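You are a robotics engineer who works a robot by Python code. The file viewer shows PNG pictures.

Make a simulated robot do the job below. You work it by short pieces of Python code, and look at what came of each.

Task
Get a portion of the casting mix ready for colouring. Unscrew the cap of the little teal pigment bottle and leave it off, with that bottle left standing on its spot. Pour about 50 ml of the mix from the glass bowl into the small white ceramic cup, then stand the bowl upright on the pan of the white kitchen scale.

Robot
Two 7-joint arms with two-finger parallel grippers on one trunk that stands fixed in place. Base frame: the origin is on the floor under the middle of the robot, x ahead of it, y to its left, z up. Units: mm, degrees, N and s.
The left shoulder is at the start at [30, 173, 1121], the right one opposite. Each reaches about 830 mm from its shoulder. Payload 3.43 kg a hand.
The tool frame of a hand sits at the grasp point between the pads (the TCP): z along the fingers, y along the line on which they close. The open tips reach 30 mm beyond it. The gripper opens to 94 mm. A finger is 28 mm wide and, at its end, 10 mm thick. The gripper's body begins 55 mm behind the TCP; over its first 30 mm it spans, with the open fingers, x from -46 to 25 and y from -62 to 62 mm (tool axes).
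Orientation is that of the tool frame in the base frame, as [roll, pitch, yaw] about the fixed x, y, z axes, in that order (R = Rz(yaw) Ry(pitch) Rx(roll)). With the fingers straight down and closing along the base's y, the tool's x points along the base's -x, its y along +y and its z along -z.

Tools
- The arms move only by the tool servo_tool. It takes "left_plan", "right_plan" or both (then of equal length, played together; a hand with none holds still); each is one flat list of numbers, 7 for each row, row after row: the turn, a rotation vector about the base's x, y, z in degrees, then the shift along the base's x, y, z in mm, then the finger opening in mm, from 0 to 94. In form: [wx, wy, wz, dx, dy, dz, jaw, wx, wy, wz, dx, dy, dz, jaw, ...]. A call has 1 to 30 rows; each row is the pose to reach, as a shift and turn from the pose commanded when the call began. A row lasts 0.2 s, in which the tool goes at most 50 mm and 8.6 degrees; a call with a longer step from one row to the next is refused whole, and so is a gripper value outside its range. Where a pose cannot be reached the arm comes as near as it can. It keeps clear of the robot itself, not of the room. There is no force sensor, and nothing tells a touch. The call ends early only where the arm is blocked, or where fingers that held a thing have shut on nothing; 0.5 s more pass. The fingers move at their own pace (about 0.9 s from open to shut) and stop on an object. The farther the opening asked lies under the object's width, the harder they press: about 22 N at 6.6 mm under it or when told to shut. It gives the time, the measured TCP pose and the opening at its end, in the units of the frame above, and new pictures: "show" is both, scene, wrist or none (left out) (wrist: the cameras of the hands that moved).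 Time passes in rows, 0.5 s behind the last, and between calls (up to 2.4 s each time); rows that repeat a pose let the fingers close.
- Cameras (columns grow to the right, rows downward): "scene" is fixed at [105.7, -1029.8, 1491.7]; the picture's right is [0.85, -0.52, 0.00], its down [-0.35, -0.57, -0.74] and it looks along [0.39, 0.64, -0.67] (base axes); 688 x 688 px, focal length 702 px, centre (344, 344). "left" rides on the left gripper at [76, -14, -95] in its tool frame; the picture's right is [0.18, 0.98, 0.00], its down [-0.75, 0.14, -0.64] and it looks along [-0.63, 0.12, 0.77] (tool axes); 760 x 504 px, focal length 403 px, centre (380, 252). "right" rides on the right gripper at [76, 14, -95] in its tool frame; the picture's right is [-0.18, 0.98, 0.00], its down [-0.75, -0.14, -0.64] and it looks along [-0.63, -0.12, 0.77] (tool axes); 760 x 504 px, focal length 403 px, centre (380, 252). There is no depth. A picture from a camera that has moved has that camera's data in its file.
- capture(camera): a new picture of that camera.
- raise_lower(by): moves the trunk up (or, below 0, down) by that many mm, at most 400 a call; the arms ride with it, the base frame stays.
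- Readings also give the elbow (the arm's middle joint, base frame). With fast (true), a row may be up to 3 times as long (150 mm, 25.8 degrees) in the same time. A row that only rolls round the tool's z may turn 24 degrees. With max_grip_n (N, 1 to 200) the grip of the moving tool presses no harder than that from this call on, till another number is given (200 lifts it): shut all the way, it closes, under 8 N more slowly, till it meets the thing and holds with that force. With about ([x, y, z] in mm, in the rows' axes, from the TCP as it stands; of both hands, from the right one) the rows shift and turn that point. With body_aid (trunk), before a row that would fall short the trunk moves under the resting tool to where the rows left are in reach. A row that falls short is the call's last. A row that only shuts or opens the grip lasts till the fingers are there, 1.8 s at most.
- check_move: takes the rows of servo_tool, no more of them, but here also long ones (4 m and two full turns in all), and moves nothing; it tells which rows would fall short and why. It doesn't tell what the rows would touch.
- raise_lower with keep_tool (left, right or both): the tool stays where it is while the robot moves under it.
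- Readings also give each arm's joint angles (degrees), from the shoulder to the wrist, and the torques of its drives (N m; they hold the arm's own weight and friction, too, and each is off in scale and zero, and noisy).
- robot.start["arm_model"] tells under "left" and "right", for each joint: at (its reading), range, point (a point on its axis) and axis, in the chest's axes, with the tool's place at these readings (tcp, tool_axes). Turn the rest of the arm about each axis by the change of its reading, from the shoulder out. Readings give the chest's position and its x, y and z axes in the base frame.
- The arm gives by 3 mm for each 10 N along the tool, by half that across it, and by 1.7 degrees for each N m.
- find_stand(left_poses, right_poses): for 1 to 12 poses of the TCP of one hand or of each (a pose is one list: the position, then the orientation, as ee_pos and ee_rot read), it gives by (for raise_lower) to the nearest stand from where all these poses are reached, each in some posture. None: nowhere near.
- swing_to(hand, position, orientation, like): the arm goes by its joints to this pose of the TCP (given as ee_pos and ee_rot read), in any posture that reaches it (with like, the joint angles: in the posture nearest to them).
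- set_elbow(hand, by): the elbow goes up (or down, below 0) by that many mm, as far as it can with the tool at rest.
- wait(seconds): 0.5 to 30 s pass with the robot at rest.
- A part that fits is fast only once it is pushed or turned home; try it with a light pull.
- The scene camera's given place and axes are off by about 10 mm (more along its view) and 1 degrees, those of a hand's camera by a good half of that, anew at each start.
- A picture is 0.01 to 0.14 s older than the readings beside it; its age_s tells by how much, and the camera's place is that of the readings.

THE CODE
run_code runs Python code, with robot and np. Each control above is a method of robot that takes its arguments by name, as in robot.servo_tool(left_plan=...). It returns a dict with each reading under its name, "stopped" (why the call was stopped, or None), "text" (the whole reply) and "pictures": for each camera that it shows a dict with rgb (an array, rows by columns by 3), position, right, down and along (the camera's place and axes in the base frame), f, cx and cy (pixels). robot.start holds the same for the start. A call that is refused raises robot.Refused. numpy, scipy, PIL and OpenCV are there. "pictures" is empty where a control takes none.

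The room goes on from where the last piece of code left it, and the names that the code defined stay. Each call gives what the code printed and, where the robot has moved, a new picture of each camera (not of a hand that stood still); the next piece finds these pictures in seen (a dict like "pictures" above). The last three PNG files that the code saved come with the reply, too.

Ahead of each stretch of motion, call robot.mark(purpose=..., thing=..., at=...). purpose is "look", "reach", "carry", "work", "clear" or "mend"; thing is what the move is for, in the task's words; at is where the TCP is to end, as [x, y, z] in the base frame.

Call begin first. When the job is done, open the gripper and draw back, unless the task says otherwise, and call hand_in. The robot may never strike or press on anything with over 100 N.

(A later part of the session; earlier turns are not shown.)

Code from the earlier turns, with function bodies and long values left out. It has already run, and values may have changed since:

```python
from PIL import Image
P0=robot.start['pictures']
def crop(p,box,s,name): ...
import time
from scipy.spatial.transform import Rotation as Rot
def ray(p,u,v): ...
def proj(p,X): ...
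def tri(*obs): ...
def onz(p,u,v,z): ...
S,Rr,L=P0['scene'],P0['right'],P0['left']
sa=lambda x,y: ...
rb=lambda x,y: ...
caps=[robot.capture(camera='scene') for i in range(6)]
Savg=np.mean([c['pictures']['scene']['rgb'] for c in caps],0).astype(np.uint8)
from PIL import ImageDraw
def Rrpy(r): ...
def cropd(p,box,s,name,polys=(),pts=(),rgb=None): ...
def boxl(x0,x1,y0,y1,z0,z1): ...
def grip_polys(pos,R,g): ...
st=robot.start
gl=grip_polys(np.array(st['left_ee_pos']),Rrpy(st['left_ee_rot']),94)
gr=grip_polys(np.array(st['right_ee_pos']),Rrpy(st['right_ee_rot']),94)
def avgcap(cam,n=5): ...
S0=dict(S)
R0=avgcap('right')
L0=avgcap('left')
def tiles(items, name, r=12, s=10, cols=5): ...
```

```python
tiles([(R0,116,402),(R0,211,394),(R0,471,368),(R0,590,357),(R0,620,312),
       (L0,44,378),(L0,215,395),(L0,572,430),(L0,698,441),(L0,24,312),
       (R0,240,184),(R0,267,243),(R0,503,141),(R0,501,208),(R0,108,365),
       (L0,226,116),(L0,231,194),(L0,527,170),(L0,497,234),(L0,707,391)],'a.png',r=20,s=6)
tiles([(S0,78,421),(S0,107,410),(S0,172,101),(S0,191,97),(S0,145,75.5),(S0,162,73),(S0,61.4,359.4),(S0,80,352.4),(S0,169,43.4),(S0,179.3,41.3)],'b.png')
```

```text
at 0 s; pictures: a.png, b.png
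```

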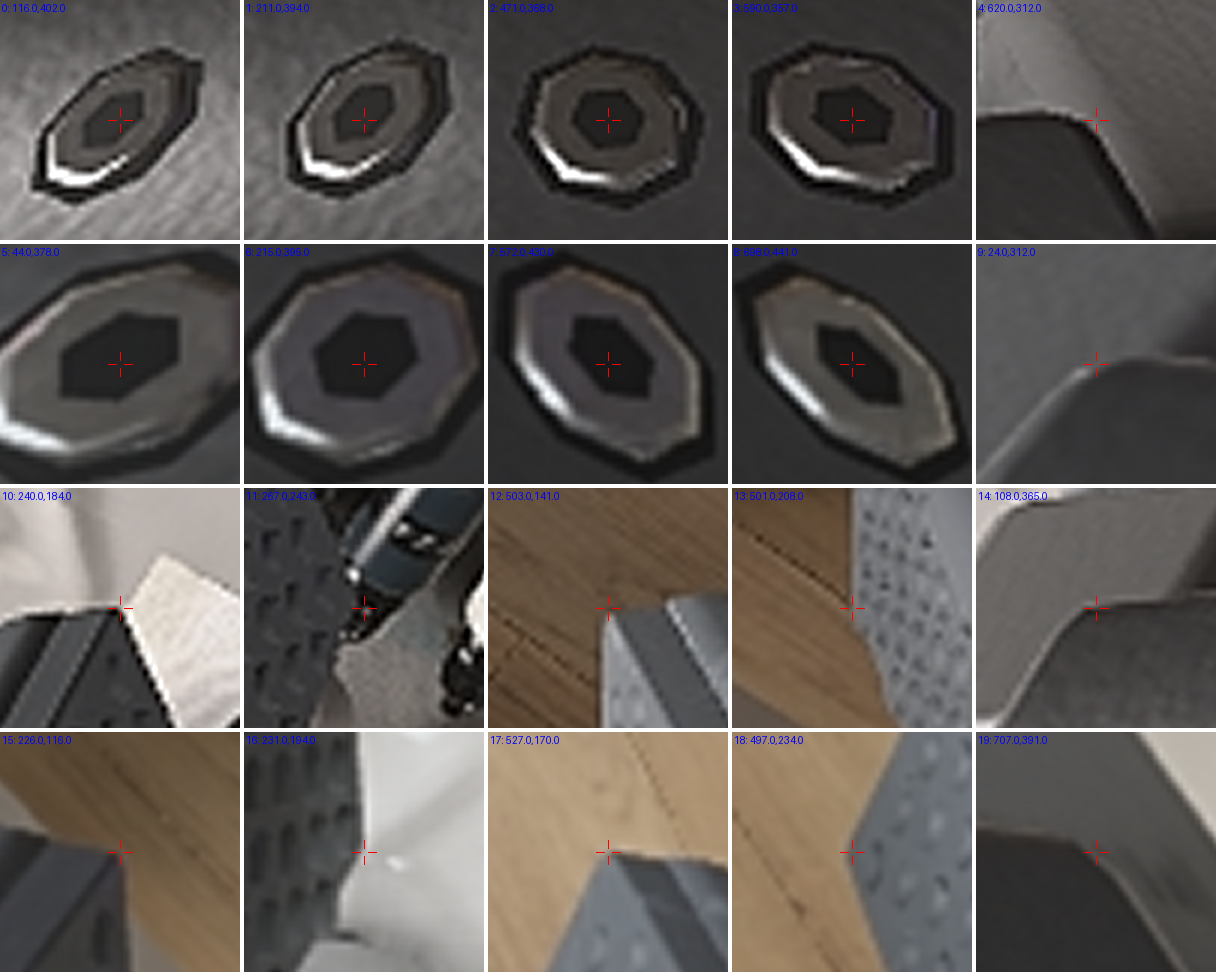

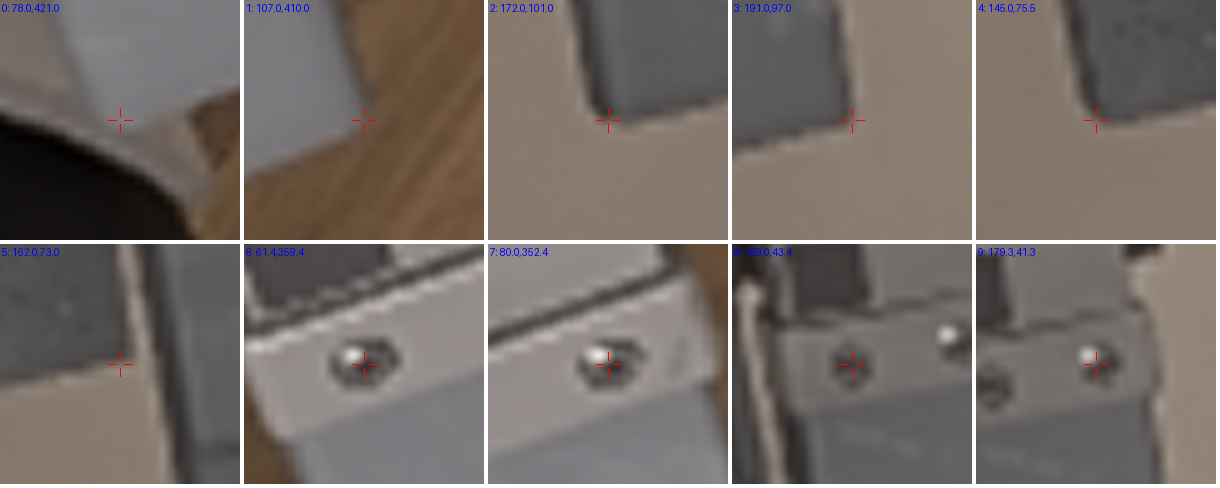

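```python
from scipy.optimize import least_squares
def pose(st,h): return np.array(st[h+'_ee_pos'],float),Rrpy(st[h+'_ee_rot'])
def camR(p): 
    return Rot.from_matrix(np.stack([p['right'],p['down'],p['along']],1)).as_matrix()
NOM={'scene':(np.array(S['position'],float),camR(S))}
for h,p in(('left',L),('right',Rr)):
    t,R=pose(robot.start,h);NOM[h]=(R.T@(p['position']-t),R.T@camR(p))
print(NOM)
V={} # views: name -> (cam, state, pic)
V['S0']=('scene',robot.start,S0);V['R0']=('right',robot.start,R0);V['L0']=('left',robot.start,L0)
OB=[] # (view, point, u, v, sigma)
def ob(v,**k):
    for n,x in k.items(): OB.append((v,n,x[0],x[1],x[2] if len(x)>2 else 0.6))
ob('S0',t_tow1=(348.7,453.3,1.5),t_tow2=(294.4,611.4),brush=(229.4,624.3),t_tape1=(267.3,467.7),tip=(363.9,387),btn=(352.2,346.4),t_tape2=(325.2,320.2),t_tape3=(362.1,226),t_corner=(370.6,195.8),spoon=(396.3,224.6),
   d1=(348,334.6),d2=(362.6,336.6),d3=(368.4,312.2),d4=(353.8,311),t_sp1=(456.4,212.4),t_sp2=(358.4,253.2),t_sp3=(444.6,212),stick=(405.8,447.5,1))
ob('R0',t_tow1=(400.7,265),t_tow2=(246.8,174.6),brush=(243.3,114.8),t_tape1=(419,197.9),tip=(440.7,320),btn=(519.8,312.9),stick=(350.3,325.5,1))
ob('L0',btn=(66.1,73.7),t_tape2=(168.2,89.6),t_tape3=(329.3,252.4),t_corner=(376.2,293.5),spoon=(305.3,278.3),d1=(95.7,86.7),d2=(84.7,99.3),d3=(135.3,140.7),d4=(146,129),t_sp1=(286.3,325.7),t_sp2=(282.3,215.3),t_sp3=(295,320))
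TO=[] # tool point obs: (view, hand, kind, sx, sy, u, v, sigma)
TO+=[('R0','right','s1',1,-1,114.8,401.7,.6),('R0','right','s2',1,-1,210.8,393,.6),('R0','right','s2',1,1,471.3,367.6,.6),('R0','right','s1',1,1,590.2,356.2,.6),
 ('L0','left','s1',1,-1,43.9,376.8,.6),('L0','left','s2',1,-1,215.2,393.6,.6),('L0','left','s2',1,1,572.6,428.6,.6),('L0','left','s1',1,1,699,441,.6),
 ('R0','right','tip',1,-1,240,184,1),('R0','right','tip',-1,-1,264,244,2.5),('R0','right','tip',1,1,502.7,141,1),('R0','right','tip',-1,1,500.8,208.5,1.5),
 ('L0','left','tip',1,-1,226.3,116,1),('L0','left','tip',-1,-1,231,194,1.5),('L0','left','tip',1,1,527,170,1),('L0','left','tip',-1,1,496.3,233,1.5),
 ('S0','right','tipc',0,-1,92.4,416.2,1.5),('S0','left','tipc',0,-1,181.2,99.3,1),('S0','left','tip',1,1,145.5,76,1),('S0','left','tip',-1,1,162.8,72.6,1),
 ('S0','right','fs',1,-1,61.4,359.2,.6),('S0','right','fs',-1,-1,80.2,352.3,.6),('S0','left','fs',1,-1,169,43.5,.6),('S0','left','fs',-1,-1,179.7,41.1,.6)]
G0=dict(sx=(25,2),sz=(-61,3),s1=(38,5),s2=(20,5),tw=(13,1.5),tz=(29.5,0.7),ty=(0,0.4),fx=(7,3),fy=(14,3),fz=(-48,6))
def toolpt(G,kind,sx,sy,gap):
    if kind in('s1','s2'): return np.array([G['sx'],sy*G[kind],G['sz']])
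    if kind=='tip': return np.array([sx*G['tw'],sy*(gap/2+G['ty']),G['tz']])
    if kind=='tipc': return np.array([0,sy*(gap/2+7.5),G['tz']])
    if kind=='fs': return np.array([sx*G['fx'],sy*(gap/2+G['fy']),G['fz']])
CAL={c:np.zeros(7) for c in NOM}
def mkcam(cam,st,cal=None,rgb=None,dp=None):
    c=(cal or CAL)[cam];t0,R0_=NOM[cam]
    t=t0+R0_@c[:3];R=R0_@Rot.from_rotvec(np.radians(c[3:6])).as_matrix()
    if cam!='scene':
        tt,RR=pose(st,cam)
        if dp is not None: tt=tt+dp[:3];RR=Rot.from_rotvec(np.radians(dp[3:])).as_matrix()@RR
        t=tt+RR@t;R=RR@R
    p=P0[cam]
    return dict(position=t,right=R[:,0],down=R[:,1],along=R[:,2],f=p['f']*(1+c[6]/100),cx=p['cx'],cy=p['cy'],rgb=rgb)
PT={}
def BA(fs=0.05,verbose=True):
    global CAL,G,ZT,C,PT,COV
    names=sorted({o[1] for o in OB});names=[n for n in names if sum(o[1]==n for o in OB)>1]
    obs=[o for o in OB if o[1] in names]
    hv=[v for v in V if V[v][0]!='scene']
    X0=[tri(*[(mkcam(*V[o[0]][:2]),o[2],o[3]) for o in obs if o[1]==n])[0] for n in names]
    gk=list(G0);ng=len(gk)
    x0=np.r_[np.concatenate([CAL[c] for c in NOM]),[G0[k][0] for k in gk],790,np.zeros(6*len(hv)),np.ravel(X0)]
    def un(x):
        cal={c:x[7*i:7*i+7] for i,c in enumerate(NOM)};G=dict(zip(gk,x[21:21+ng]));zt=x[21+ng]
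        dp=dict(zip(hv,x[22+ng:22+ng+6*len(hv)].reshape(-1,6)))
        return cal,G,zt,dp,dict(zip(names,x[22+ng+6*len(hv):].reshape(-1,3)))
    def res(x):
        cal,G,zt,dp,P=un(x);cs={v:mkcam(V[v][0],V[v][1],cal,dp=dp.get(v)) for v in V};r=[]
        for v,n,u,w,s in obs: r+=list((proj(cs[v],P[n])-[u,w])/s)
        for v,h,k,sx,sy,u,w,s in TO:
            st=V[v][1];t,R=pose(st,h);c=cs[v] if V[v][0]!=h else mkcam(h,st,cal)
            r+=list((proj(c,t+R@toolpt(G,k,sx,sy,st[h+'_finger_gap']))-[u,w])/s)
        for c in NOM: r+=list(cal[c]/(np.array([8,8,15,.8,.8,.8,fs]) if c=='scene' else np.array([5,5,9,.5,.5,.5,fs])))
        r+=[(G[k]-G0[k][0])/G0[k][1] for k in gk]
        for v in hv: r+=list(dp[v]/[.3,.3,.3,.06,.06,.06])
        r+=[(P[n][2]-zt)/0.5 for n in names if n.startswith('t_')]
        return np.array(r)
    s=least_squares(res,x0,loss='soft_l1',f_scale=2)
    CAL,G,ZT,dp,PT=un(s.x);COV=np.linalg.inv(s.jac.T@s.jac);sd=np.sqrt(np.diag(COV));sc,sG,sz,_,sP=un(sd)
    C={v:mkcam(V[v][0],V[v][1],rgb=V[v][2]['rgb'],dp=dp.get(v)) for v in V}
    if verbose:
        print('cost',s.cost,len(s.fun)-len(x0))
        for c in CAL: print(c,np.round(CAL[c],2).tolist(),np.round(sc[c],2).tolist())
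        print({k:round(float(v),1) for k,v in G.items()},'ZT',ZT,sz)
        for n in names: print(n,PT[n],sP[n])
        r=res(s.x)
        for i,o in enumerate(obs+TO):
            if np.abs(r[2*i:2*i+2]).max()>2: print('  big',o,r[2*i:2*i+2])
BA(fs=3);BA()
```

```text
{'scene': (array([  105.7, -1029.8,  1491.7]), array([[ 0.9, -0.3,  0.4],
       [-0.5, -0.6,  0.6],
       [-0. , -0.7, -0.7]])), 'left': (array([ 76.2, -15.7, -95.6]), array([[ 0.2, -0.8, -0.6],
       [ 1. ,  0.1,  0.1],
       [ 0. , -0.6,  0.8]])), 'right': (array([ 76.3,  14.8, -94.5]), array([[-0.2, -0.8, -0.6],
       [ 1. , -0.1, -0.1],
       [-0. , -0.6,  0.8]]))}
cost 12.846721407002935 76
scene [16.77, -4.16, -1.96, -0.53, 0.52, 0.35, -1.36] [3.33, 2.89, 6.69, 0.19, 0.24, 0.18, 0.86]
left [3.28, 1.21, 13.83, -0.54, -0.1, -0.1, -0.93] [0.26, 0.69, 1.53, 0.23, 0.11, 0.08, 0.65]
right [1.32, 0.22, -4.32, -0.16, 0.31, -0.7, -0.59] [0.36, 0.72, 1.79, 0.2, 0.15, 0.09, 0.53]
{'sx': 24.4, 'sz': -62.7, 's1': 38.4, 's2': 21.1, 'tw': 13.5, 'tz': 29.6, 'ty': 0.0, 'fx': 7.4, 'fy': 15.3, 'fz': -48.1} ZT 762.2808166539616 2.330882581285399
brush [ 200.2 -676.5  764.2] [1.4 1.5 2.7]
btn [ 542.2 -386.1  780.6] [2.3 1.3 2.1]
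d1 [ 550.9 -359.7  780.2] [2.2 1.4 2.2]
d2 [ 567.6 -375.3  779.8] [2.3 1.4 2.2]
d3 [ 607.7 -331.   780. ] [2.4 1.4 2.2]
d4 [ 590.  -315.8  780.1] [2.4 1.4 2.2]
spoon [ 809.9 -123.3  764.2] [3.8 1.6 2.8]
stick [ 470.4 -620.1  829.9] [2.5 1.7 2.8]
t_corner [826.5  -6.8 762.3] [3.8 1.8 2.4]
t_sp1 [ 936.8 -148.8  762.3] [4.7 1.8 2.4]
t_sp2 [ 696.5 -162.9  762.2] [2.9 1.3 2.4]
t_sp3 [ 918.3 -134.6  762.3] [4.6 1.7 2.4]
t_tape1 [ 332.4 -509.2  762.3] [1.6 1.1 2.4]
t_tape2 [ 547.9 -292.7  762.1] [2.3 1.3 2.3]
t_tape3 [751.5 -91.5 762.3] [3.2 1.5 2.4]
t_tow1 [ 435.7 -545.8  762.3] [2.3 1.4 2.4]
t_tow2 [ 267.5 -700.2  762.4] [1.5 1.7 2.4]
tip [ 486.5 -501.9  823.7] [2.2 1.4 2.4]
cost 14.769472247296719 76
scene [19.27, -3.38, -11.65, -0.43, 0.37, 0.31, -0.0] [2.66, 2.48, 3.31, 0.16, 0.17, 0.16, 0.05]
left [3.31, 1.36, 12.22, -0.48, -0.08, -0.09, -0.0] [0.25, 0.69, 1.02, 0.2, 0.11, 0.08, 0.05]
right [1.12, 0.25, -6.02, -0.2, 0.43, -0.76, -0.0] [0.35, 0.72, 1.13, 0.2, 0.13, 0.09, 0.05]
{'sx': 24.7, 'sz': -63.5, 's1': 38.7, 's2': 21.3, 'tw': 13.6, 'tz': 29.7, 'ty': 0.2, 'fx': 7.4, 'fy': 15.5, 'fz': -48.2} ZT 762.33545423382 2.0751035680268126
brush [ 201.4 -676.   763.8] [1.2 1.3 2.5]
btn [ 542.7 -384.8  780.3] [1.9 1.  1.8]
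d1 [ 551.3 -358.1  780.1] [1.8 1.1 1.9]
d2 [ 567.9 -373.7  779.7] [1.9 1.1 1.9]
d3 [ 607.8 -329.3  779.9] [2.  1.1 2. ]
d4 [ 590.2 -314.3  780. ] [1.9 1.  2. ]
spoon [ 808.3 -122.3  764.3] [2.9 1.5 2.6]
stick [ 471.3 -618.9  829.7] [2.3 1.5 2.7]
t_corner [824.6  -6.6 762.4] [2.9 1.8 2.1]
t_sp1 [ 934.1 -147.4  762.4] [3.5 1.6 2.1]
t_sp2 [ 695.9 -161.8  762.3] [2.3 1.2 2.1]
t_sp3 [ 915.7 -133.4  762.3] [3.4 1.6 2.1]
t_tape1 [ 333.2 -508.4  762.4] [1.4 1.  2.1]
t_tape2 [ 548.2 -291.3  762.2] [1.9 1.  2. ]
t_tape3 [750.4 -90.8 762.4] [2.5 1.4 2.1]
t_tow1 [ 436.4 -544.8  762.4] [2.1 1.3 2.1]
t_tow2 [ 268.6 -699.5  762.3] [1.3 1.5 2.1]
tip [ 487.1 -500.9  823.8] [2.  1.2 2.3]
at 0 s; pictures: none, as the robot has not moved
```

```python
def circ(c,r,n=90,R=None):
    a=np.linspace(0,2*np.pi,n+1);q=np.stack([r*np.cos(a),r*np.sin(a),0*a],1)
    return np.array(c,float)+(q if R is None else q@R.T)
def fitcirc(obs,x0,z=None,xy=None):
    def un(x):
        y=np.array(x)
        if z is not None:y[2]=z
        if xy is not None:y[:2]=xy
        return y
    def res(x):
        y=un(x);return [np.linalg.norm(onz(p,u,v,y[2])[:2]-y[:2])-y[3] for p,pts in obs for u,v in pts]
    s=least_squares(res,x0);return un(s.x),np.std(s.fun)
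sb=lambda x,y:(370+x/6,435+y/6)
rimS=[sb(*q) for q in[(93,360),(110,270),(180,182),(300,131),(380,127),(480,147),(580,200),(660,290),(688,400),(665,490),(600,565),(510,610),(420,624),(320,611),(230,571),(140,490)]]
rimR=[rb(*q) for q in[(141,580),(165,535),(230,500),(310,492),(390,510),(450,550),(485,625),(470,668),(240,698),(175,650)]]
bowl,e=fitcirc([(C['S0'],rimS),(C['R0'],rimR)],[450,-690,820,56]);print(bowl,e)
liqS=[sb(*q) for q in[(116,390),(150,325),(220,268),(320,247),(400,250),(500,283),(580,340),(635,420),(647,480)]]
print('liq',fitcirc([(C['S0'],liqS)],[450,-690,790,52],xy=bowl[:2]))
liqR=[rb(*q) for q in[(178,535),(205,580),(270,622),(340,637),(400,633)]]
print('liq2',fitcirc([(C['S0'],liqS),(C['R0'],liqR)],[450,-690,790,52]))
print('stick low',tri((C['S0'],*sb(393,541)),(C['R0'],*rb(279,522))))
cupS=[sb(*q) for q in[(80,840),(105,760),(170,697),(260,677),(350,697),(420,760),(453,860),(430,945),(370,1005),(280,1030),(190,1010),(110,935)]]
cupB=[sb(*q) for q in[(125,1030),(175,1085),(265,1115),(350,1095),(405,1040)]]
print('cup base',fitcirc([(C['S0'],cupB)],[380,-770,790,30],z=ZT+.5))
for z in(805,810,815,820,825): print(fitcirc([(C['S0'],cupS)],[380,-770,790,30],z=z))
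sc=lambda x,y:(320+x/5,270+y/5)
scale_c=np.array([onz(C['S0'],*sc(*q),780) for q in[(165,100),(828,170),(803,535),(68,445)]]);print(scale_c,scale_c.mean(0))
for n,q in dict(white0=(336,544),white1=(386,553),blk0=(320,582),blk1=(372,602),red=(571,408),stk=(531,358),big=(655,385)).items(): print(n,onz(C['S0'],*q,770))
B=PT['tip'][:2]
bp=[circ([*B,ZT],9.5),circ([*B,ZT+33],9.5),circ([*B,ZT+37],7.7),circ([*B,ZT+50],7)]
cropd(C['S0'],(340,375,390,430),16,'a.png',bp)
cropd(C['R0'],(415,275,465,330),16,'b.png',bp)
```

```text
[ 464.  -688.5  820.6   57.3] 0.6278211268562018
liq (array([ 464. , -688.5,  785.5,   54.3]), np.float64(0.5504708972865027))
liq2 (array([ 464. , -688.6,  788.2,   53.2]), np.float64(0.8972566365168716))
stick low (array([ 456.2, -704.8,  785.5]), array([0.5, 0.5]))
cup base (array([ 391.1, -753.8,  762.8,   29.3]), np.float64(0.08376500106404697))
(array([ 389.6, -752.7,  805. ,   34. ]), np.float64(0.5836215498131332))
(array([ 387.6, -754.8,  810. ,   33.8]), np.float64(0.579434944320375))
(array([ 385.7, -756.9,  815. ,   33.5]), np.float64(0.5752483403973532))
(array([ 383.7, -759. ,  820. ,   33.3]), np.float64(0.571061732959832))
(array([ 381.8, -761.1,  825. ,   33. ]), np.float64(0.5668751273425687))
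[[ 617.6 -267.7  780. ]
 [ 781.3 -412.2  780. ]
 [ 665.9 -537.6  780. ]
 [ 504.2 -393.2  780. ]] [ 642.2 -402.7  780. ]
white0 [ 348.7 -656.   770. ]
white1 [ 392.2 -696.8  770. ]
blk0 [ 308.3 -687.9  770. ]
blk1 [ 345.  -738.6  770. ]
red [ 741.7 -645.   770. ]
stk [ 764.6 -539.3  770. ]
big [ 878.3 -676.5  770. ]
at 0 s; pictures: a.png, b.png
```

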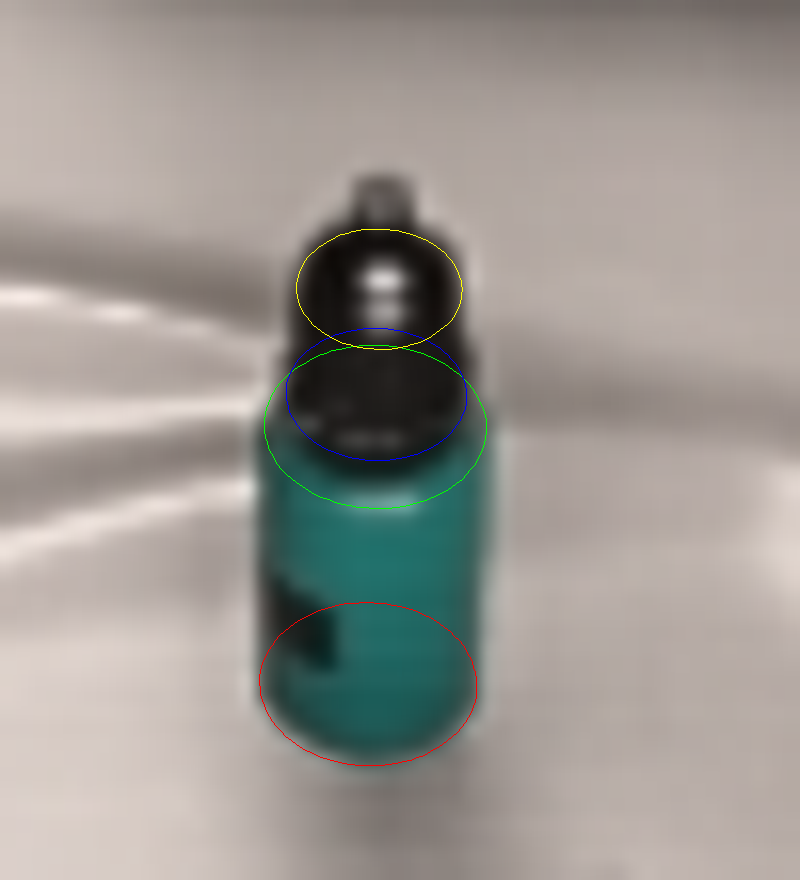

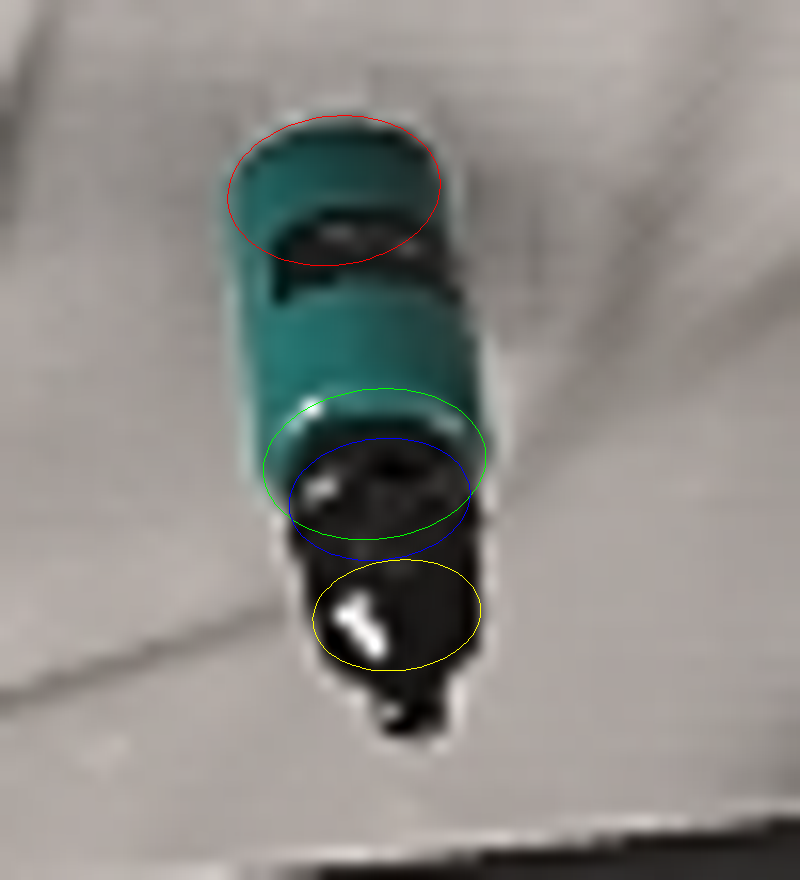

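```python
AM=robot.start['arm_model']
def fk(h,q,chest=(0,0,1121.5),full=False):
    m=AM[h];R=np.eye(3);t=np.zeros(3);pts=[]
    for i in range(7):
        p=np.array(m['point'][i]);a=np.array(m['axis'][i]);a=a/np.linalg.norm(a)
        pts.append(R@p+t+chest)
        Ri=Rot.from_rotvec(a*np.radians(q[i]-m['at'][i])).as_matrix()
        t=t+R@(p-Ri@p);R=R@Ri
    out=(R@np.array(m['tcp'])+t+chest,R@np.array(m['tool_axes']).T)
    return out+(np.array(pts),) if full else out
def ik(h,p,R,q0,chest,w=0.01):
    rg=np.array(AM[h]['range'])
    def res(q):
        a,b=fk(h,q,chest);return np.r_[a-p,3*np.degrees(Rot.from_matrix(b@R.T).as_rotvec()),w*(q-q0)]
    s=least_squares(res,np.clip(q0,rg[:,0]+1,rg[:,1]-1),bounds=(rg[:,0],rg[:,1]));return s.x,np.linalg.norm(s.fun[:6])
def az(a): return np.array([np.cos(np.radians(a)),np.sin(np.radians(a)),0])
Z=np.array([0,0,1.])
def rot(ax,deg): return Rot.from_rotvec(np.array(ax,float)/np.linalg.norm(ax)*np.radians(deg)).as_matrix()
def frame(z,x):
    z=z/np.linalg.norm(z);x=x-z*(x@z);x/=np.linalg.norm(x);return np.stack([x,np.cross(z,x),z],1)
def rpy(R): return Rot.from_matrix(R).as_euler('xyz',degrees=True)
def p6(p,R): return [float(x) for x in np.r_[p,rpy(R)]]
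sd_=lambda a:np.sin(np.radians(a));cd_=lambda a:np.cos(np.radians(a))
def lhold(a=-56,al=20,s=2,h=2.5):
    R=frame(az(a)*cd_(al)-Z*sd_(al),Z.copy())
    corner=np.r_[B,ZT+h]+az(a)*s
    return corner-R@[-14,0,30],R
def rcap(a,h=41): return np.r_[B,ZT+h+30],frame(-Z,az(a))
def rbowl(ga=41,phi=28,D=31,cam=1):
    e=az(ga+90);z=-e*sd_(phi)-Z*cd_(phi);R=frame(z,e*cam)
    corner=bowl[:3]+az(ga)*56.5-Z*D
    return corner-R@[14*cam,0,30],R
print(lhold(),rbowl())
for q4 in(2,10,20,30,40,50,60): 
    pts=fk('left',[0,0,0,q4,0,0,0],full=True)[2];print(q4,np.linalg.norm(pts[5]-pts[1]))
print(robot.find_stand(left_poses=[p6(*lhold())],right_poses=[p6(*rcap(180)),p6(*rcap(300)),p6(*rbowl())])['text'])
for zc in(900,940,980):
    print(zc)
    for q0 in([-55,70,0,30,0,10,170],[-55,70,0,30,0,10,-170],[-55,70,-40,30,90,10,-90],[-55,70,40,30,-90,10,90],[-55,70,0,30,150,-10,0]):
        print(' L',*ik('left',*lhold(),np.array(q0,float),(0,0,zc)))
    for P in(rcap(180),rcap(300),rbowl(),rbowl(cam=-1)): print(' R',*ik('right',*P,np.array([40,40,-12,50,-11,70,-60.]),(0,0,zc)))
```

```text
(array([ 475.1, -483.2,  788.3]), array([[ 0.2, -0.8,  0.5],
       [-0.3, -0.6, -0.8],
       [ 0.9, -0. , -0.3]])) (array([ 505.5, -650.2,  822.7]), array([[-0.6,  0.8,  0.3],
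       [ 0.7,  0.7, -0.4],
       [-0.5,  0. , -0.9]]))
2 621.1526531874463
10 623.8411343191631
20 622.9342791267169
30 617.2939704445179
40 606.9633416614867
50 592.0214150654705
60 572.5825371104912
by: None
900
 L [-56.5  89.6  -8.3  43.7   5.7  -6.7 171.4] 0.0021917798861976626
 L [ -58.2   90.   -13.    43.7   -6.2   -6.7 -172. ] 0.002084502530489127
 L [ -59.8   90.4  -17.2   43.7  -16.2   -7.1 -157.7] 0.014863342535629862
 L [-54.1  89.4  -2.   43.7  20.1  -7.3 150.6] 0.018831003912105952
 L [-59.7  90.4 -17.1  43.6 164.    7.   21.9] 0.008638172122992414
 R [ 23.2  38.4 -12.9  56.9  -9.2  74.5 -31. ] 0.0015408331077273899
 R [  33.9   38.2    8.5   56.9  -23.6   76.6 -143.9] 0.0033360169822079836
 R [ 28.   42.7 -25.9  53.    1.4  44.7   4. ] 0.004327465956169906
 R [  44.2   41.1    9.3   53.   -32.1   47.8 -160.3] 0.005356424924417181
940
 L [-55.   94.7  -6.9  40.7   5.3  -9.  170.2] 0.0020226360137720247
 L [ -57.5   95.2  -13.9   40.7   -5.2   -9.  -172. ] 0.0021659733862656014
 L [ -61.7   96.7  -26.1   40.7  -20.9  -10.1 -143.4] 0.015989839676508372
 L [-48.   95.   12.3  40.7  27.3 -11.2 127.9] 0.020734095937692563
 L [-60.2  96.  -21.7  40.6 164.    9.5  27. ] 0.014052220843158896
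 R [ 24.   40.4 -13.3  60.8  -8.7  68.6 -31. ] 0.0018519354282916269
 R [  35.7   40.1    9.2   60.8  -24.8   70.9 -142.7] 0.0032879216947732733
 R [ 28.3  45.3 -27.1  56.    4.   39.3   2.8] 0.0046027755968395785
 R [  45.7   43.5   10.    56.   -34.8   42.8 -157.7] 0.005519973012236919
980
 L [-53.4 101.   -5.7  34.9   4.5  -9.7 169.4] 0.001865070566171151
 L [ -56.3  101.5  -14.8   34.9   -4.3   -9.7 -172. ] 0.0022594784639805915
 L [ -62.7  104.5  -36.4   34.9  -21.2  -11.4 -131.6] 0.01752684511529099
 L [-43.4 102.7  25.8  34.9  25.6 -12.8 114.1] 0.021358785076096964
 L [-60.3 103.  -27.9  34.9 164.   10.5  33.9] 0.02678662453364003
 R [ 25.   43.1 -13.7  63.3  -8.   63.2 -31.2] 0.002106048549538323
 R [  37.3   42.8    9.7   63.3  -26.1   65.9 -141.7] 0.003335827998730098
 R [ 29.   48.6 -27.8  57.5   6.7  34.6   1.4] 0.004748178691167724
 R [  46.9   46.6   10.2   57.5  -37.5   38.5 -155.3] 0.005713435396227133
at 0 s; pictures: scene
```

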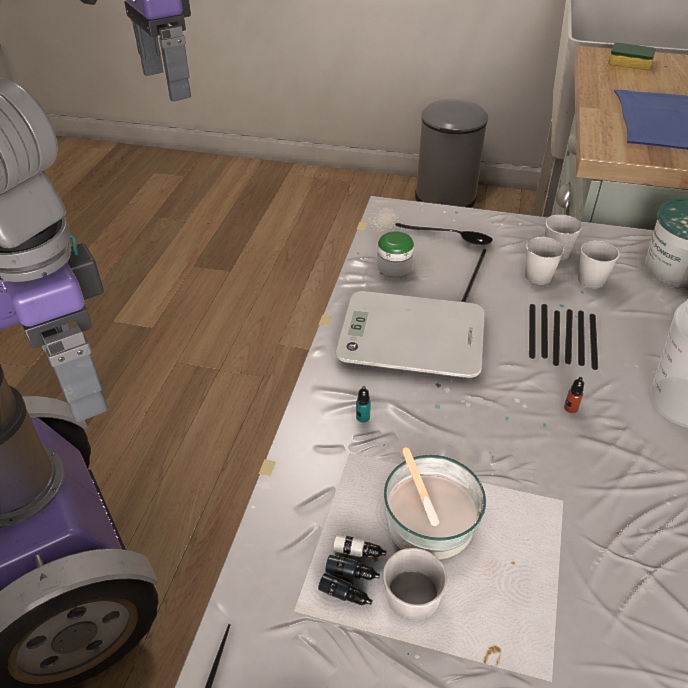

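```python
t0=time.time()
for n,P in dict(c180=rcap(180),c300=rcap(300),bowl=rbowl()).items(): print(n,robot.find_stand(right_poses=[p6(*P)])['text'])
for a,al in((-56,20),(-56,25),(-56,30),(-56,40),(-70,20),(-45,20)):
    p,R=lhold(a,al);print(a,al,robot.find_stand(left_poses=[p6(p,R)])['text'],'| cam down',robot.find_stand(left_poses=[p6(p,R@rot(Z,180))])['text'])
print(time.time()-t0)
```

```text
c180 by: -100.0
c300 by: -100.0
bowl by: -100.0
-56 20 by: None | cam down by: None
-56 25 by: None | cam down by: None
-56 30 by: None | cam down by: None
-56 40 by: None | cam down by: None
-70 20 by: None | cam down by: None
-45 20 by: None | cam down by: None
1.6654541492462158
at 0 s; pictures: scene
```

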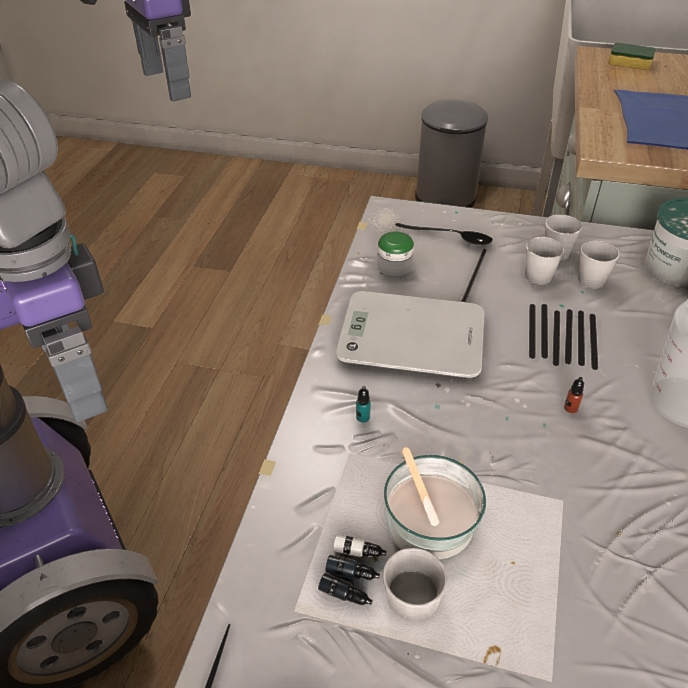

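```python
ST=robot.start
def rows_from(p0,R0,poses):
    out=[]
    for p,R,g in poses: out+=[float(x) for x in np.r_[np.degrees(Rot.from_matrix(R@R0.T).as_rotvec()),p-p0,g]]
    return out
p0,R0_=pose(ST,'left')
for dz in(140,235):
    p,R=lhold(-56,20)
    print(dz,robot.check_move(left_plan=rows_from(p0,R0_,[(p+Z*dz-az(-56)*k,R@rot(Z,180),50) for k in(200,150,100,50,20,0)]))['text'])
for a in(-56,-50,-45,-40,-30):
    o=[]
    for d in(800,780,750,700,650,600):
        p,R=lhold(a,20);p[:2]=(np.array([30,173,0])+az(a)*d)[:2]
        o.append((d,robot.find_stand(left_poses=[p6(p,R)])['by']))
    print(a,o)
```

```text
140 every row is in reach
235 every row is in reach
-56 [(800, None), (780, -200.0), (750, -200.0), (700, -200.0), (650, -100.0), (600, 0.0)]
-50 [(800, None), (780, -200.0), (750, -200.0), (700, -200.0), (650, -100.0), (600, 0.0)]
-45 [(800, None), (780, -200.0), (750, -200.0), (700, -200.0), (650, -100.0), (600, 0.0)]
-40 [(800, None), (780, -200.0), (750, -200.0), (700, -200.0), (650, -100.0), (600, 0.0)]
-30 [(800, None), (780, -200.0), (750, -200.0), (700, -200.0), (650, -100.0), (600, 0.0)]
at 0 s; pictures: scene
```

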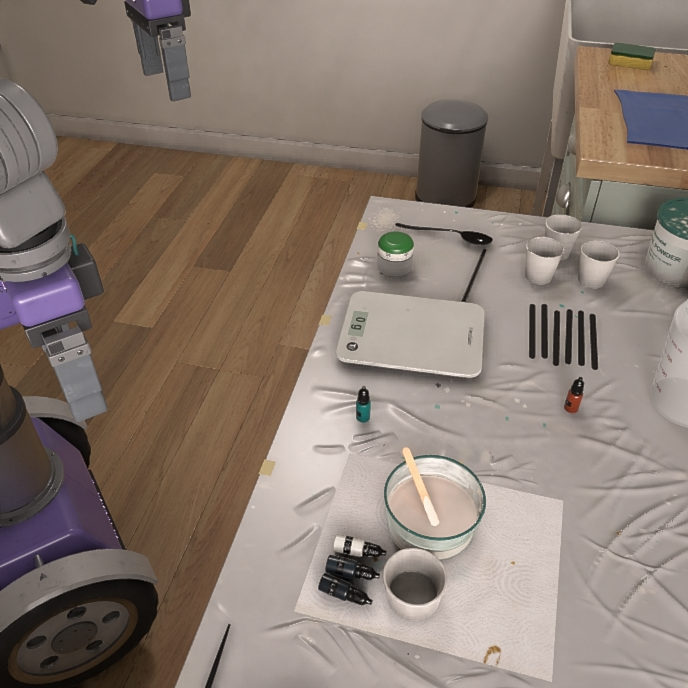

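```python
from scipy.spatial.transform import Slerp
def lerp(A,Bq,s):
    rv=Rot.from_matrix(Bq[1]@A[1].T).as_rotvec()
    return (A[0]+(Bq[0]-A[0])*s,Rot.from_rotvec(rv*s).as_matrix()@A[1],A[2]+(Bq[2]-A[2])*s)
def ease(n,a=0.3):
    t=(np.arange(n)+.5)/n;v=np.minimum(1,np.minimum(t,1-t)/a+0.15);return np.cumsum(v)/v.sum()
def seg(A,Bq,n,e=True): return [lerp(A,Bq,s) for s in(ease(n) if e else np.arange(1,n+1)/n)]
pr0,Rr0=pose(ST,'right')
for dz in(150,180,210):
    p,R=lhold(-56,20);A=(p0,R0_,94);M=(p+Z*(dz+40)-az(-56)*100,R,50);E=(p+Z*dz,R,50)
    print(dz,'L',robot.check_move(left_plan=rows_from(p0,R0_,seg(A,M,24)+seg(M,E,5)))['text'])
    A=(pr0,Rr0,94);p,R=rcap(180);M=(p+Z*(dz+60),R,40)
    print(dz,'R',robot.check_move(right_plan=rows_from(pr0,Rr0,seg(A,M,8)+[(p+Z*dz,rcap(a)[1],20) for a in range(180,400,15)]))['text'])
    print(dz,'R-',robot.check_move(right_plan=rows_from(pr0,Rr0,seg(A,M,8)+[(p+Z*dz,rcap(a)[1],20) for a in range(180,-90,-15)]))['text'])
```

```text
150 L every row is in reach
150 R right hand would fall short: row 21 (row 21: joint 7 at its end (1 is at the shoulder); short by 1.0 mm and 10.0 degrees; another posture of the arm reaches the last pose; with body_aid the robot looks for a place from which the rows are in reach)
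150 R- right hand would fall short: row 21 (row 21: joint 7 at its end (1 is at the shoulder); short by 0.0 mm and 10.0 degrees; another posture of the arm reaches the last pose; with body_aid the robot looks for a place from which the rows are in reach)
180 L every row is in reach
180 R right hand would fall short: row 21 (row 21: joint 7 at its end (1 is at the shoulder); short by 0.0 mm and 11.0 degrees; another posture of the arm reaches the last pose; with body_aid the robot looks for a place from which the rows are in reach)
180 R- right hand would fall short: row 21, 22 (row 21: joint 7 at its end (1 is at the shoulder); short by 0.0 mm and 11.0 degrees; another posture of the arm reaches the last pose; with body_aid the robot looks for a place from which the rows are in reach)
210 L every row is in reach
210 R right hand would fall short: row 21, 22 (row 21: joint 7 at its end (1 is at the shoulder); short by 0.0 mm and 13.0 degrees; another posture of the arm reaches the last pose; with body_aid the robot looks for a place from which the rows are in reach)
210 R- right hand would fall short: row 21, 22 (row 21: joint 7 at its end (1 is at the shoulder); short by 0.0 mm and 12.0 degrees; another posture of the arm reaches the last pose; with body_aid the robot looks for a place from which the rows are in reach)
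at 0 s; pictures: scene
```

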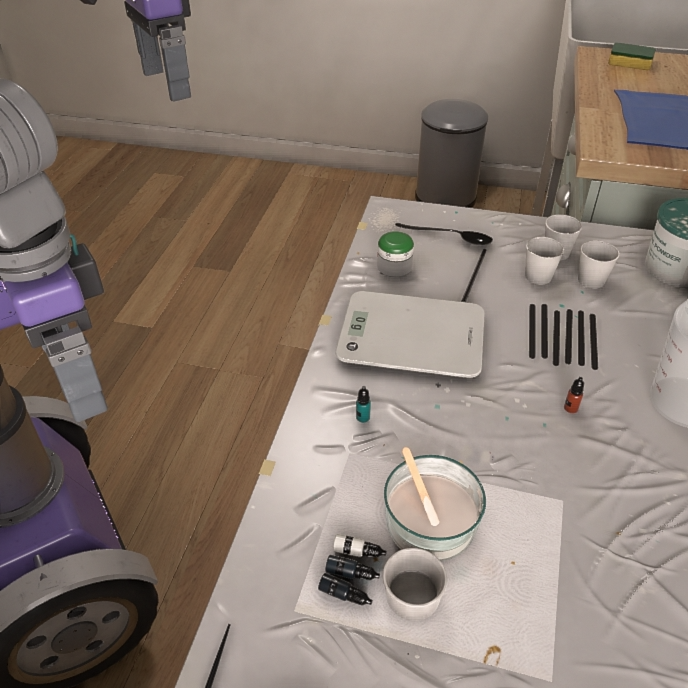

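```python
robot.mark(purpose='reach',thing='little teal pigment bottle',at=[float(x) for x in lhold()[0]])
ST=robot.raise_lower(by=-190);print(ST['text'])
def addviews(k,cams=('scene','left','right')):
    for c in cams:
        n=c[0].upper()+str(k);p=avgcap(c);V[n]=(c,ST,p);C[n]=mkcam(c,ST,rgb=p['rgb'])
addviews(1)
def cam_polys(h,pos,R):
    t,Rc=NOM[h];return [(boxl(-21,21,-21,21,-23,0)@Rc.T+t)@R.T+pos]
def hand_polys(st,h):
    return grip_polys(*pose(st,h),st[h+'_finger_gap'])+cam_polys(h,*pose(st,h))
cropd(C['S1'],(70,30,250,230),5,'a.png',hand_polys(ST,'left'))
cropd(C['S1'],(0,280,200,540),4,'b.png',hand_polys(ST,'right'))
```

```text
time_s: 2.9
left_ee_pos: [422.2, -78.3, 939.8]
left_ee_rot: [180.0, 0.0, 180.0]
left_finger_gap: 94.3
left_joint angles: [-44.2, 37.8, -9.2, 82.8, -11.0, 72.1, 40.8]
left_joint torques: [-4.09, -12.61, -0.16, -6.03, 0.17, 0.06, -0.01]
left_elbow: [194.6, 110.6, 1202.5]
right_ee_pos: [147.2, -525.3, 883.5]
right_ee_rot: [-180.0, 0.0, -180.0]
right_finger_gap: 94.0
right_joint angles: [53.9, -5.2, -12.4, 112.8, -11.1, 54.2, -61.3]
right_joint torques: [-0.54, -8.1, 1.3, -5.11, -0.07, -0.04, 0.05]
right_elbow: [27.4, -293.1, 1230.6]
trunk travel left (down, up): [-48.0, 362.0]
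chest position: [0.0, -0.7, 931.7]
chest axes: [[1.0, 0.0, -0.0001], [0.0, 1.0, 0.0], [0.0001, 0.0, 1.0]]
at 3 s; pictures: scene, right, left, a.png, b.png
```

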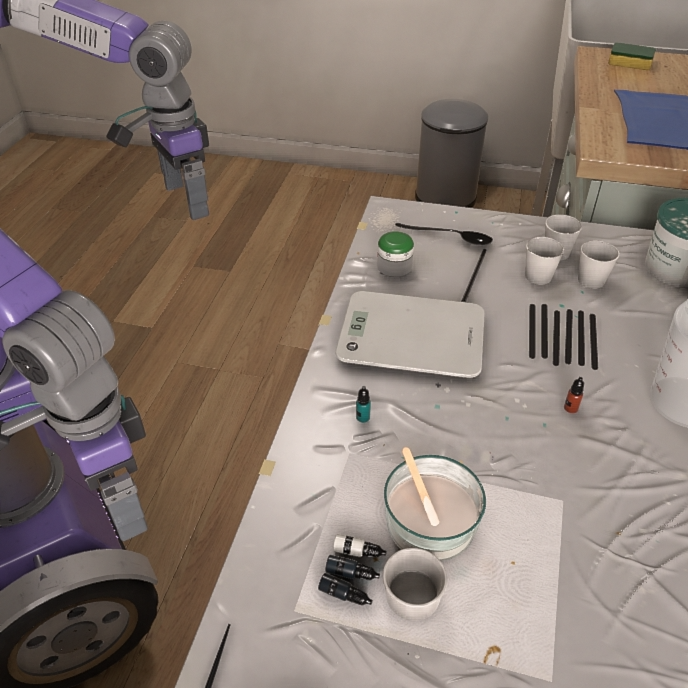

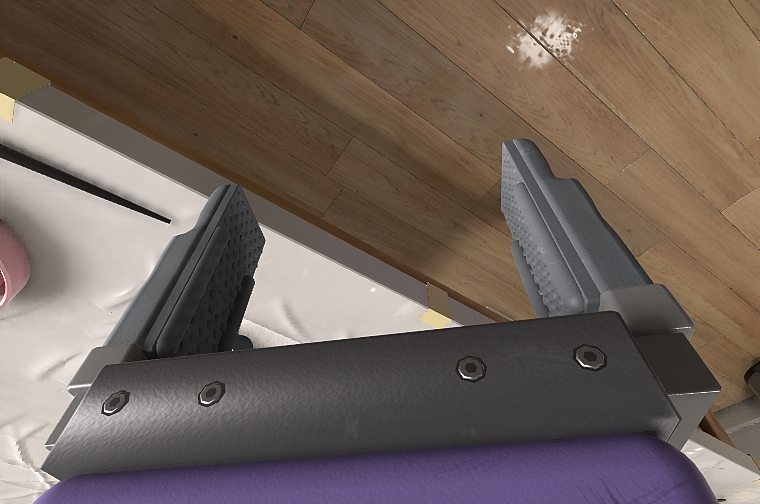

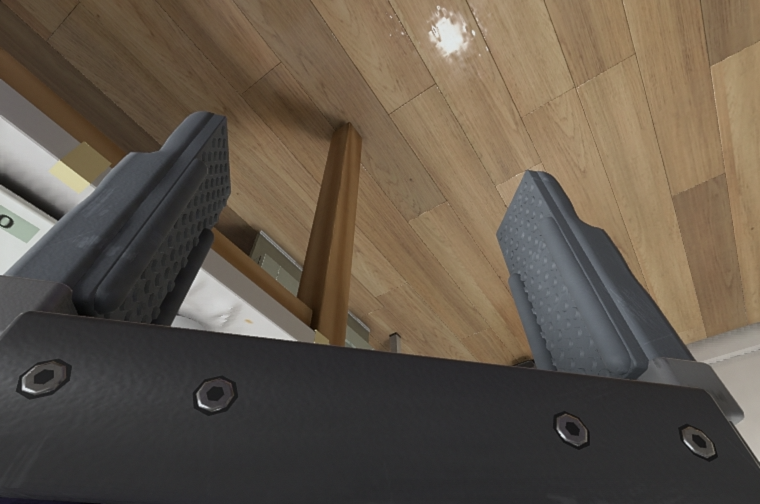

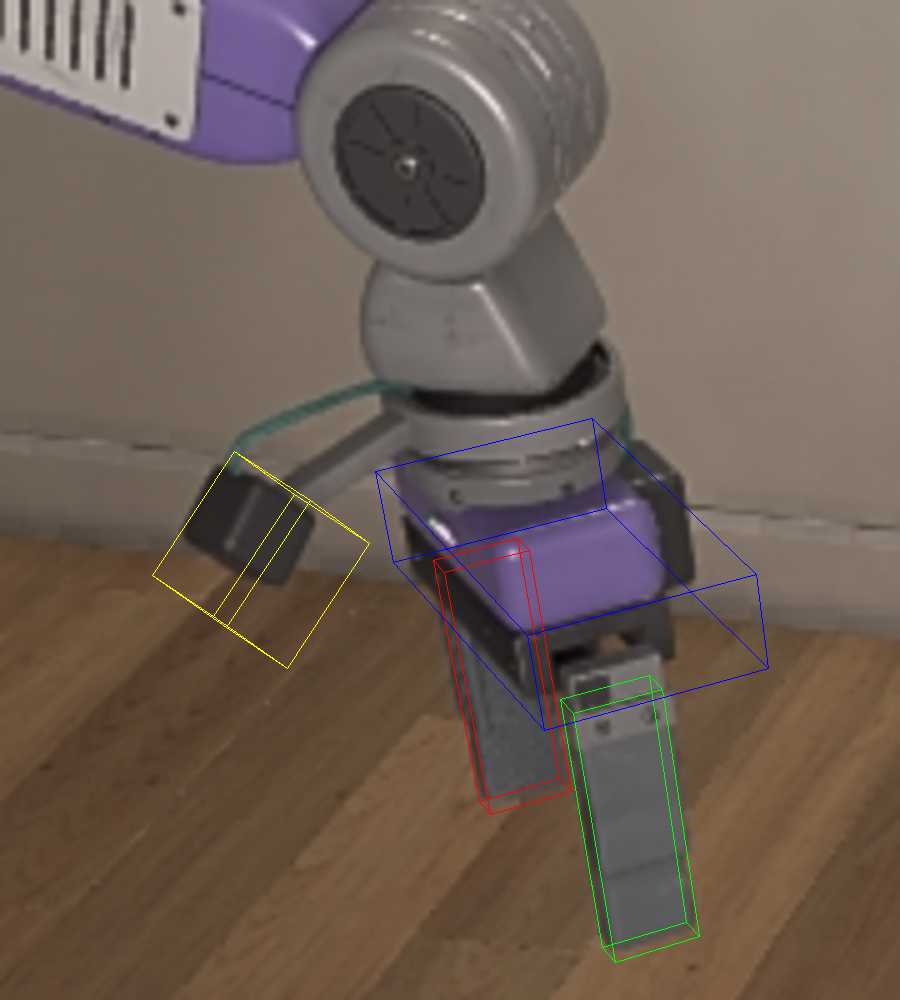

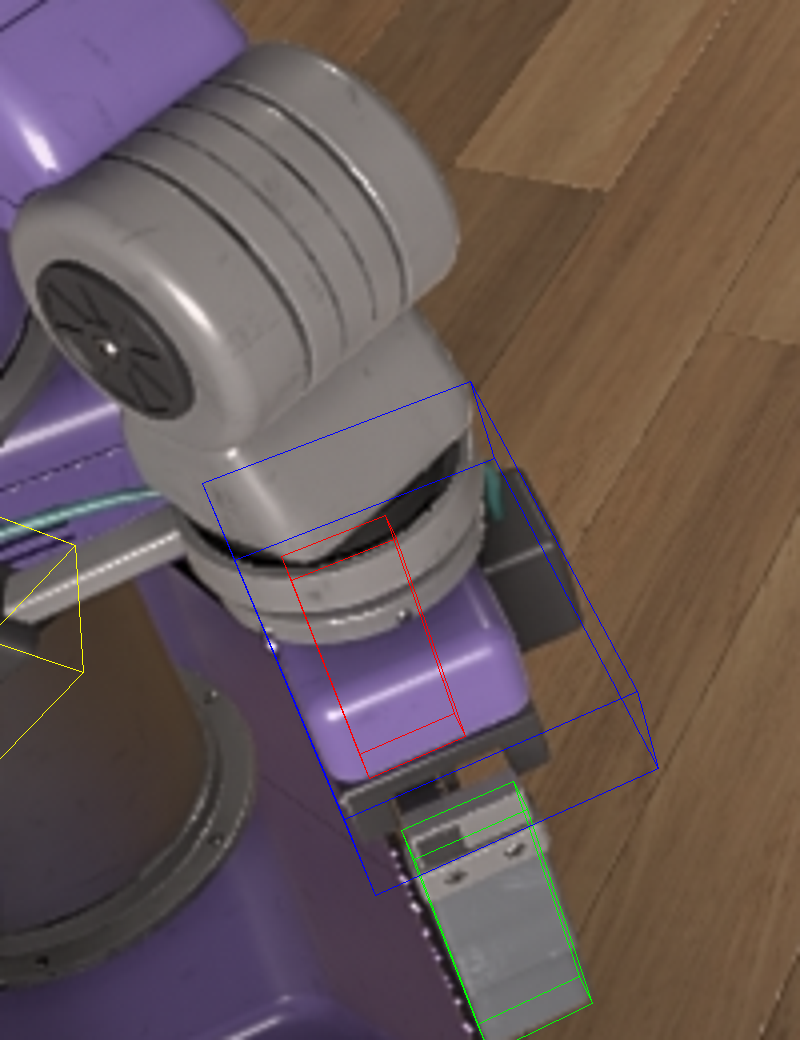

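```python
for n in V:
    if n[0]!='S': print(n,V[n][2]['position'],V[n][1][V[n][0]+'_ee_pos'],np.round(V[n][2]['along'],4).tolist())
for h in('left','right'):
    print(fk(h,ST[h+'_joint angles'],(0,0,931.5))[0])
CMD={'left':(np.array([422.3,-77.5,940.3]),Rrpy([180,0,180]),94),'right':(np.array([147.3,-525.9,882.6]),Rrpy([180,0,180]),94)}
def plans(L=None,R=None):
    k={}
    for h,ps in(('left',L),('right',R)):
        if ps: k[h+'_plan']=rows_from(CMD[h][0],CMD[h][1],ps)
    return k
def steps(h,ps):
    q=[CMD[h]]+ps
    return max(np.linalg.norm(a[0]-b[0]) for a,b in zip(q,q[1:])),max(np.degrees(Rot.from_matrix(a[1]@b[1].T).magnitude()) for a,b in zip(q,q[1:]))
def chk(L=None,R=None):
    print([np.array(steps(h,ps)) for h,ps in(('left',L),('right',R)) if ps],robot.check_move(**plans(L,R))['text'])
LOG=[]
def go(L=None,R=None,**kw):
    global ST
    ST=robot.servo_tool(**plans(L,R),**kw)
    print('t',ST['time_s'],'stopped',ST['stopped'],'chest',ST['chest position'])
    if ST['stopped']: print(ST['text'])
    for h,ps in(('left',L),('right',R)):
        if ps: CMD[h]=ps[-1]
        p,Rm=pose(ST,h)
        print(h,p,'err',p-CMD[h][0],np.degrees(Rot.from_matrix(Rm@CMD[h][1].T).as_rotvec()),'gap',ST[h+'_finger_gap'],'\n   q',ST[h+'_joint angles'],'tau',ST[h+'_joint torques'])
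    LOG.append((dict(CMD),ST))
pL,RL=lhold(-56,20)
preL=(pL-az(-56)*75+Z*35,RL,50)
pR,RR_=rcap(165,43);preR=(pR+Z*75,RR_,45)
Lp=seg(CMD['left'],preL,22)
def bez(A,c,Bq,n):
    out=[]
    for s in ease(n):
        q=lerp(A,Bq,s);out.append(((1-s)**2*A[0]+2*s*(1-s)*np.array(c)+s*s*Bq[0],q[1],q[2]))
    return out
Rp=bez(CMD['right'],[380,-510,950],preR,22)
chk(Lp,Rp)
chk(Lp[1::2]+[(pL,RL,20)]*14,Rp[1::2]+[preR]+[(pR,rcap(a)[1],16) for a in range(165,350,15)])
chk(Lp[1::2]+[(pL,RL,20)]*12,Rp[1::2]+[preR]+[(pR,rcap(a)[1],16) for a in range(165,10,-15)])
print([round(min((p+R@[x,y,z])[2] for x,y,z in[(-14,50,30),(-14,-50,30),(-46,20,-80),(-46,-20,-80),(100,-14,-104)])) for p,R,g in Lp])
```

```text
R0 [  71.4 -511.6 1167.3] [147.7, -526.4, 1072.8] [0.6314, -0.1176, -0.7665]
L0 [ 346.   -91.9 1226. ] [422.2, -76.2, 1130.4] [0.6314, 0.1173, -0.7665]
L1 [ 345.7  -91.5 1035.4] [422.2, -78.3, 939.8] [0.6326, 0.1182, -0.7654]
R1 [  71.  -512.   977.5] [147.2, -525.3, 883.5] [0.6305, -0.1186, -0.767]
[422.7 -77.3 940.1]
[ 146.6 -526.2  882.5]
[array([21. ,  7.8]), array([24.6,  0.9])] every row is in reach
[array([82.8, 15.6]), array([75., 15.])] every row is in reach
[array([82.8, 15.6]), array([75., 15.])] every row is in reach
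[908, 904, 898, 891, 882, 873, 864, 855, 847, 840, 833, 827, 822, 817, 813, 809, 806, 804, 802, 801, 800, 800]
at 3 s; pictures: scene
```

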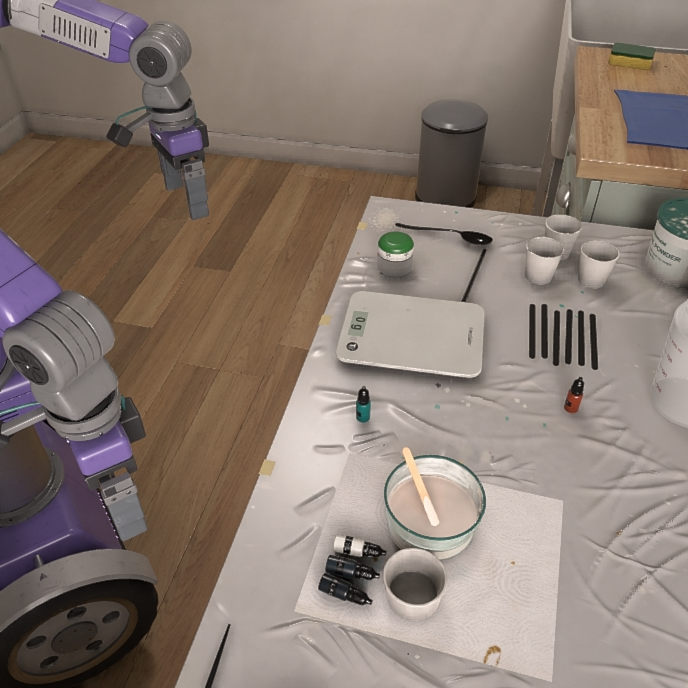

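```python
robot.mark(purpose='reach',thing='little teal pigment bottle',at=[float(x) for x in pL])
go(Lp,Rp)
addviews(2)
cropd(C['L2'],(0,0,760,504),1.8,'a.png',bp,pts=list(PT.values()))
cropd(C['R2'],(0,0,760,504),1.8,'b.png',bp,pts=list(PT.values()))
```

```text
t 7.8 stopped None chest [-0.1, -0.7, 931.6]
left [ 434.3 -420.6  821.3] err [ 1.1  0.4 -2. ] [0.1 0.2 0. ] gap 49.1 
   q [-21.2, 90.4, 55.2, 77.8, 25.1, -38.3, 87.4] tau [-5.27, -16.81, 6.09, -2.34, -0.49, 0.29, -0.07]
right [ 486.5 -500.7  909.9] err [-0.6  0.2 -0.4] [ 0.1 -0.   0.1] gap 43.7 
   q [28.4, 37.1, 0.3, 50.4, -17.9, 83.1, -12.5] tau [-4.6, -15.85, 2.04, -5.54, -0.05, 0.01, 0.06]
at 8 s; pictures: scene, right, left, a.png, b.png
```

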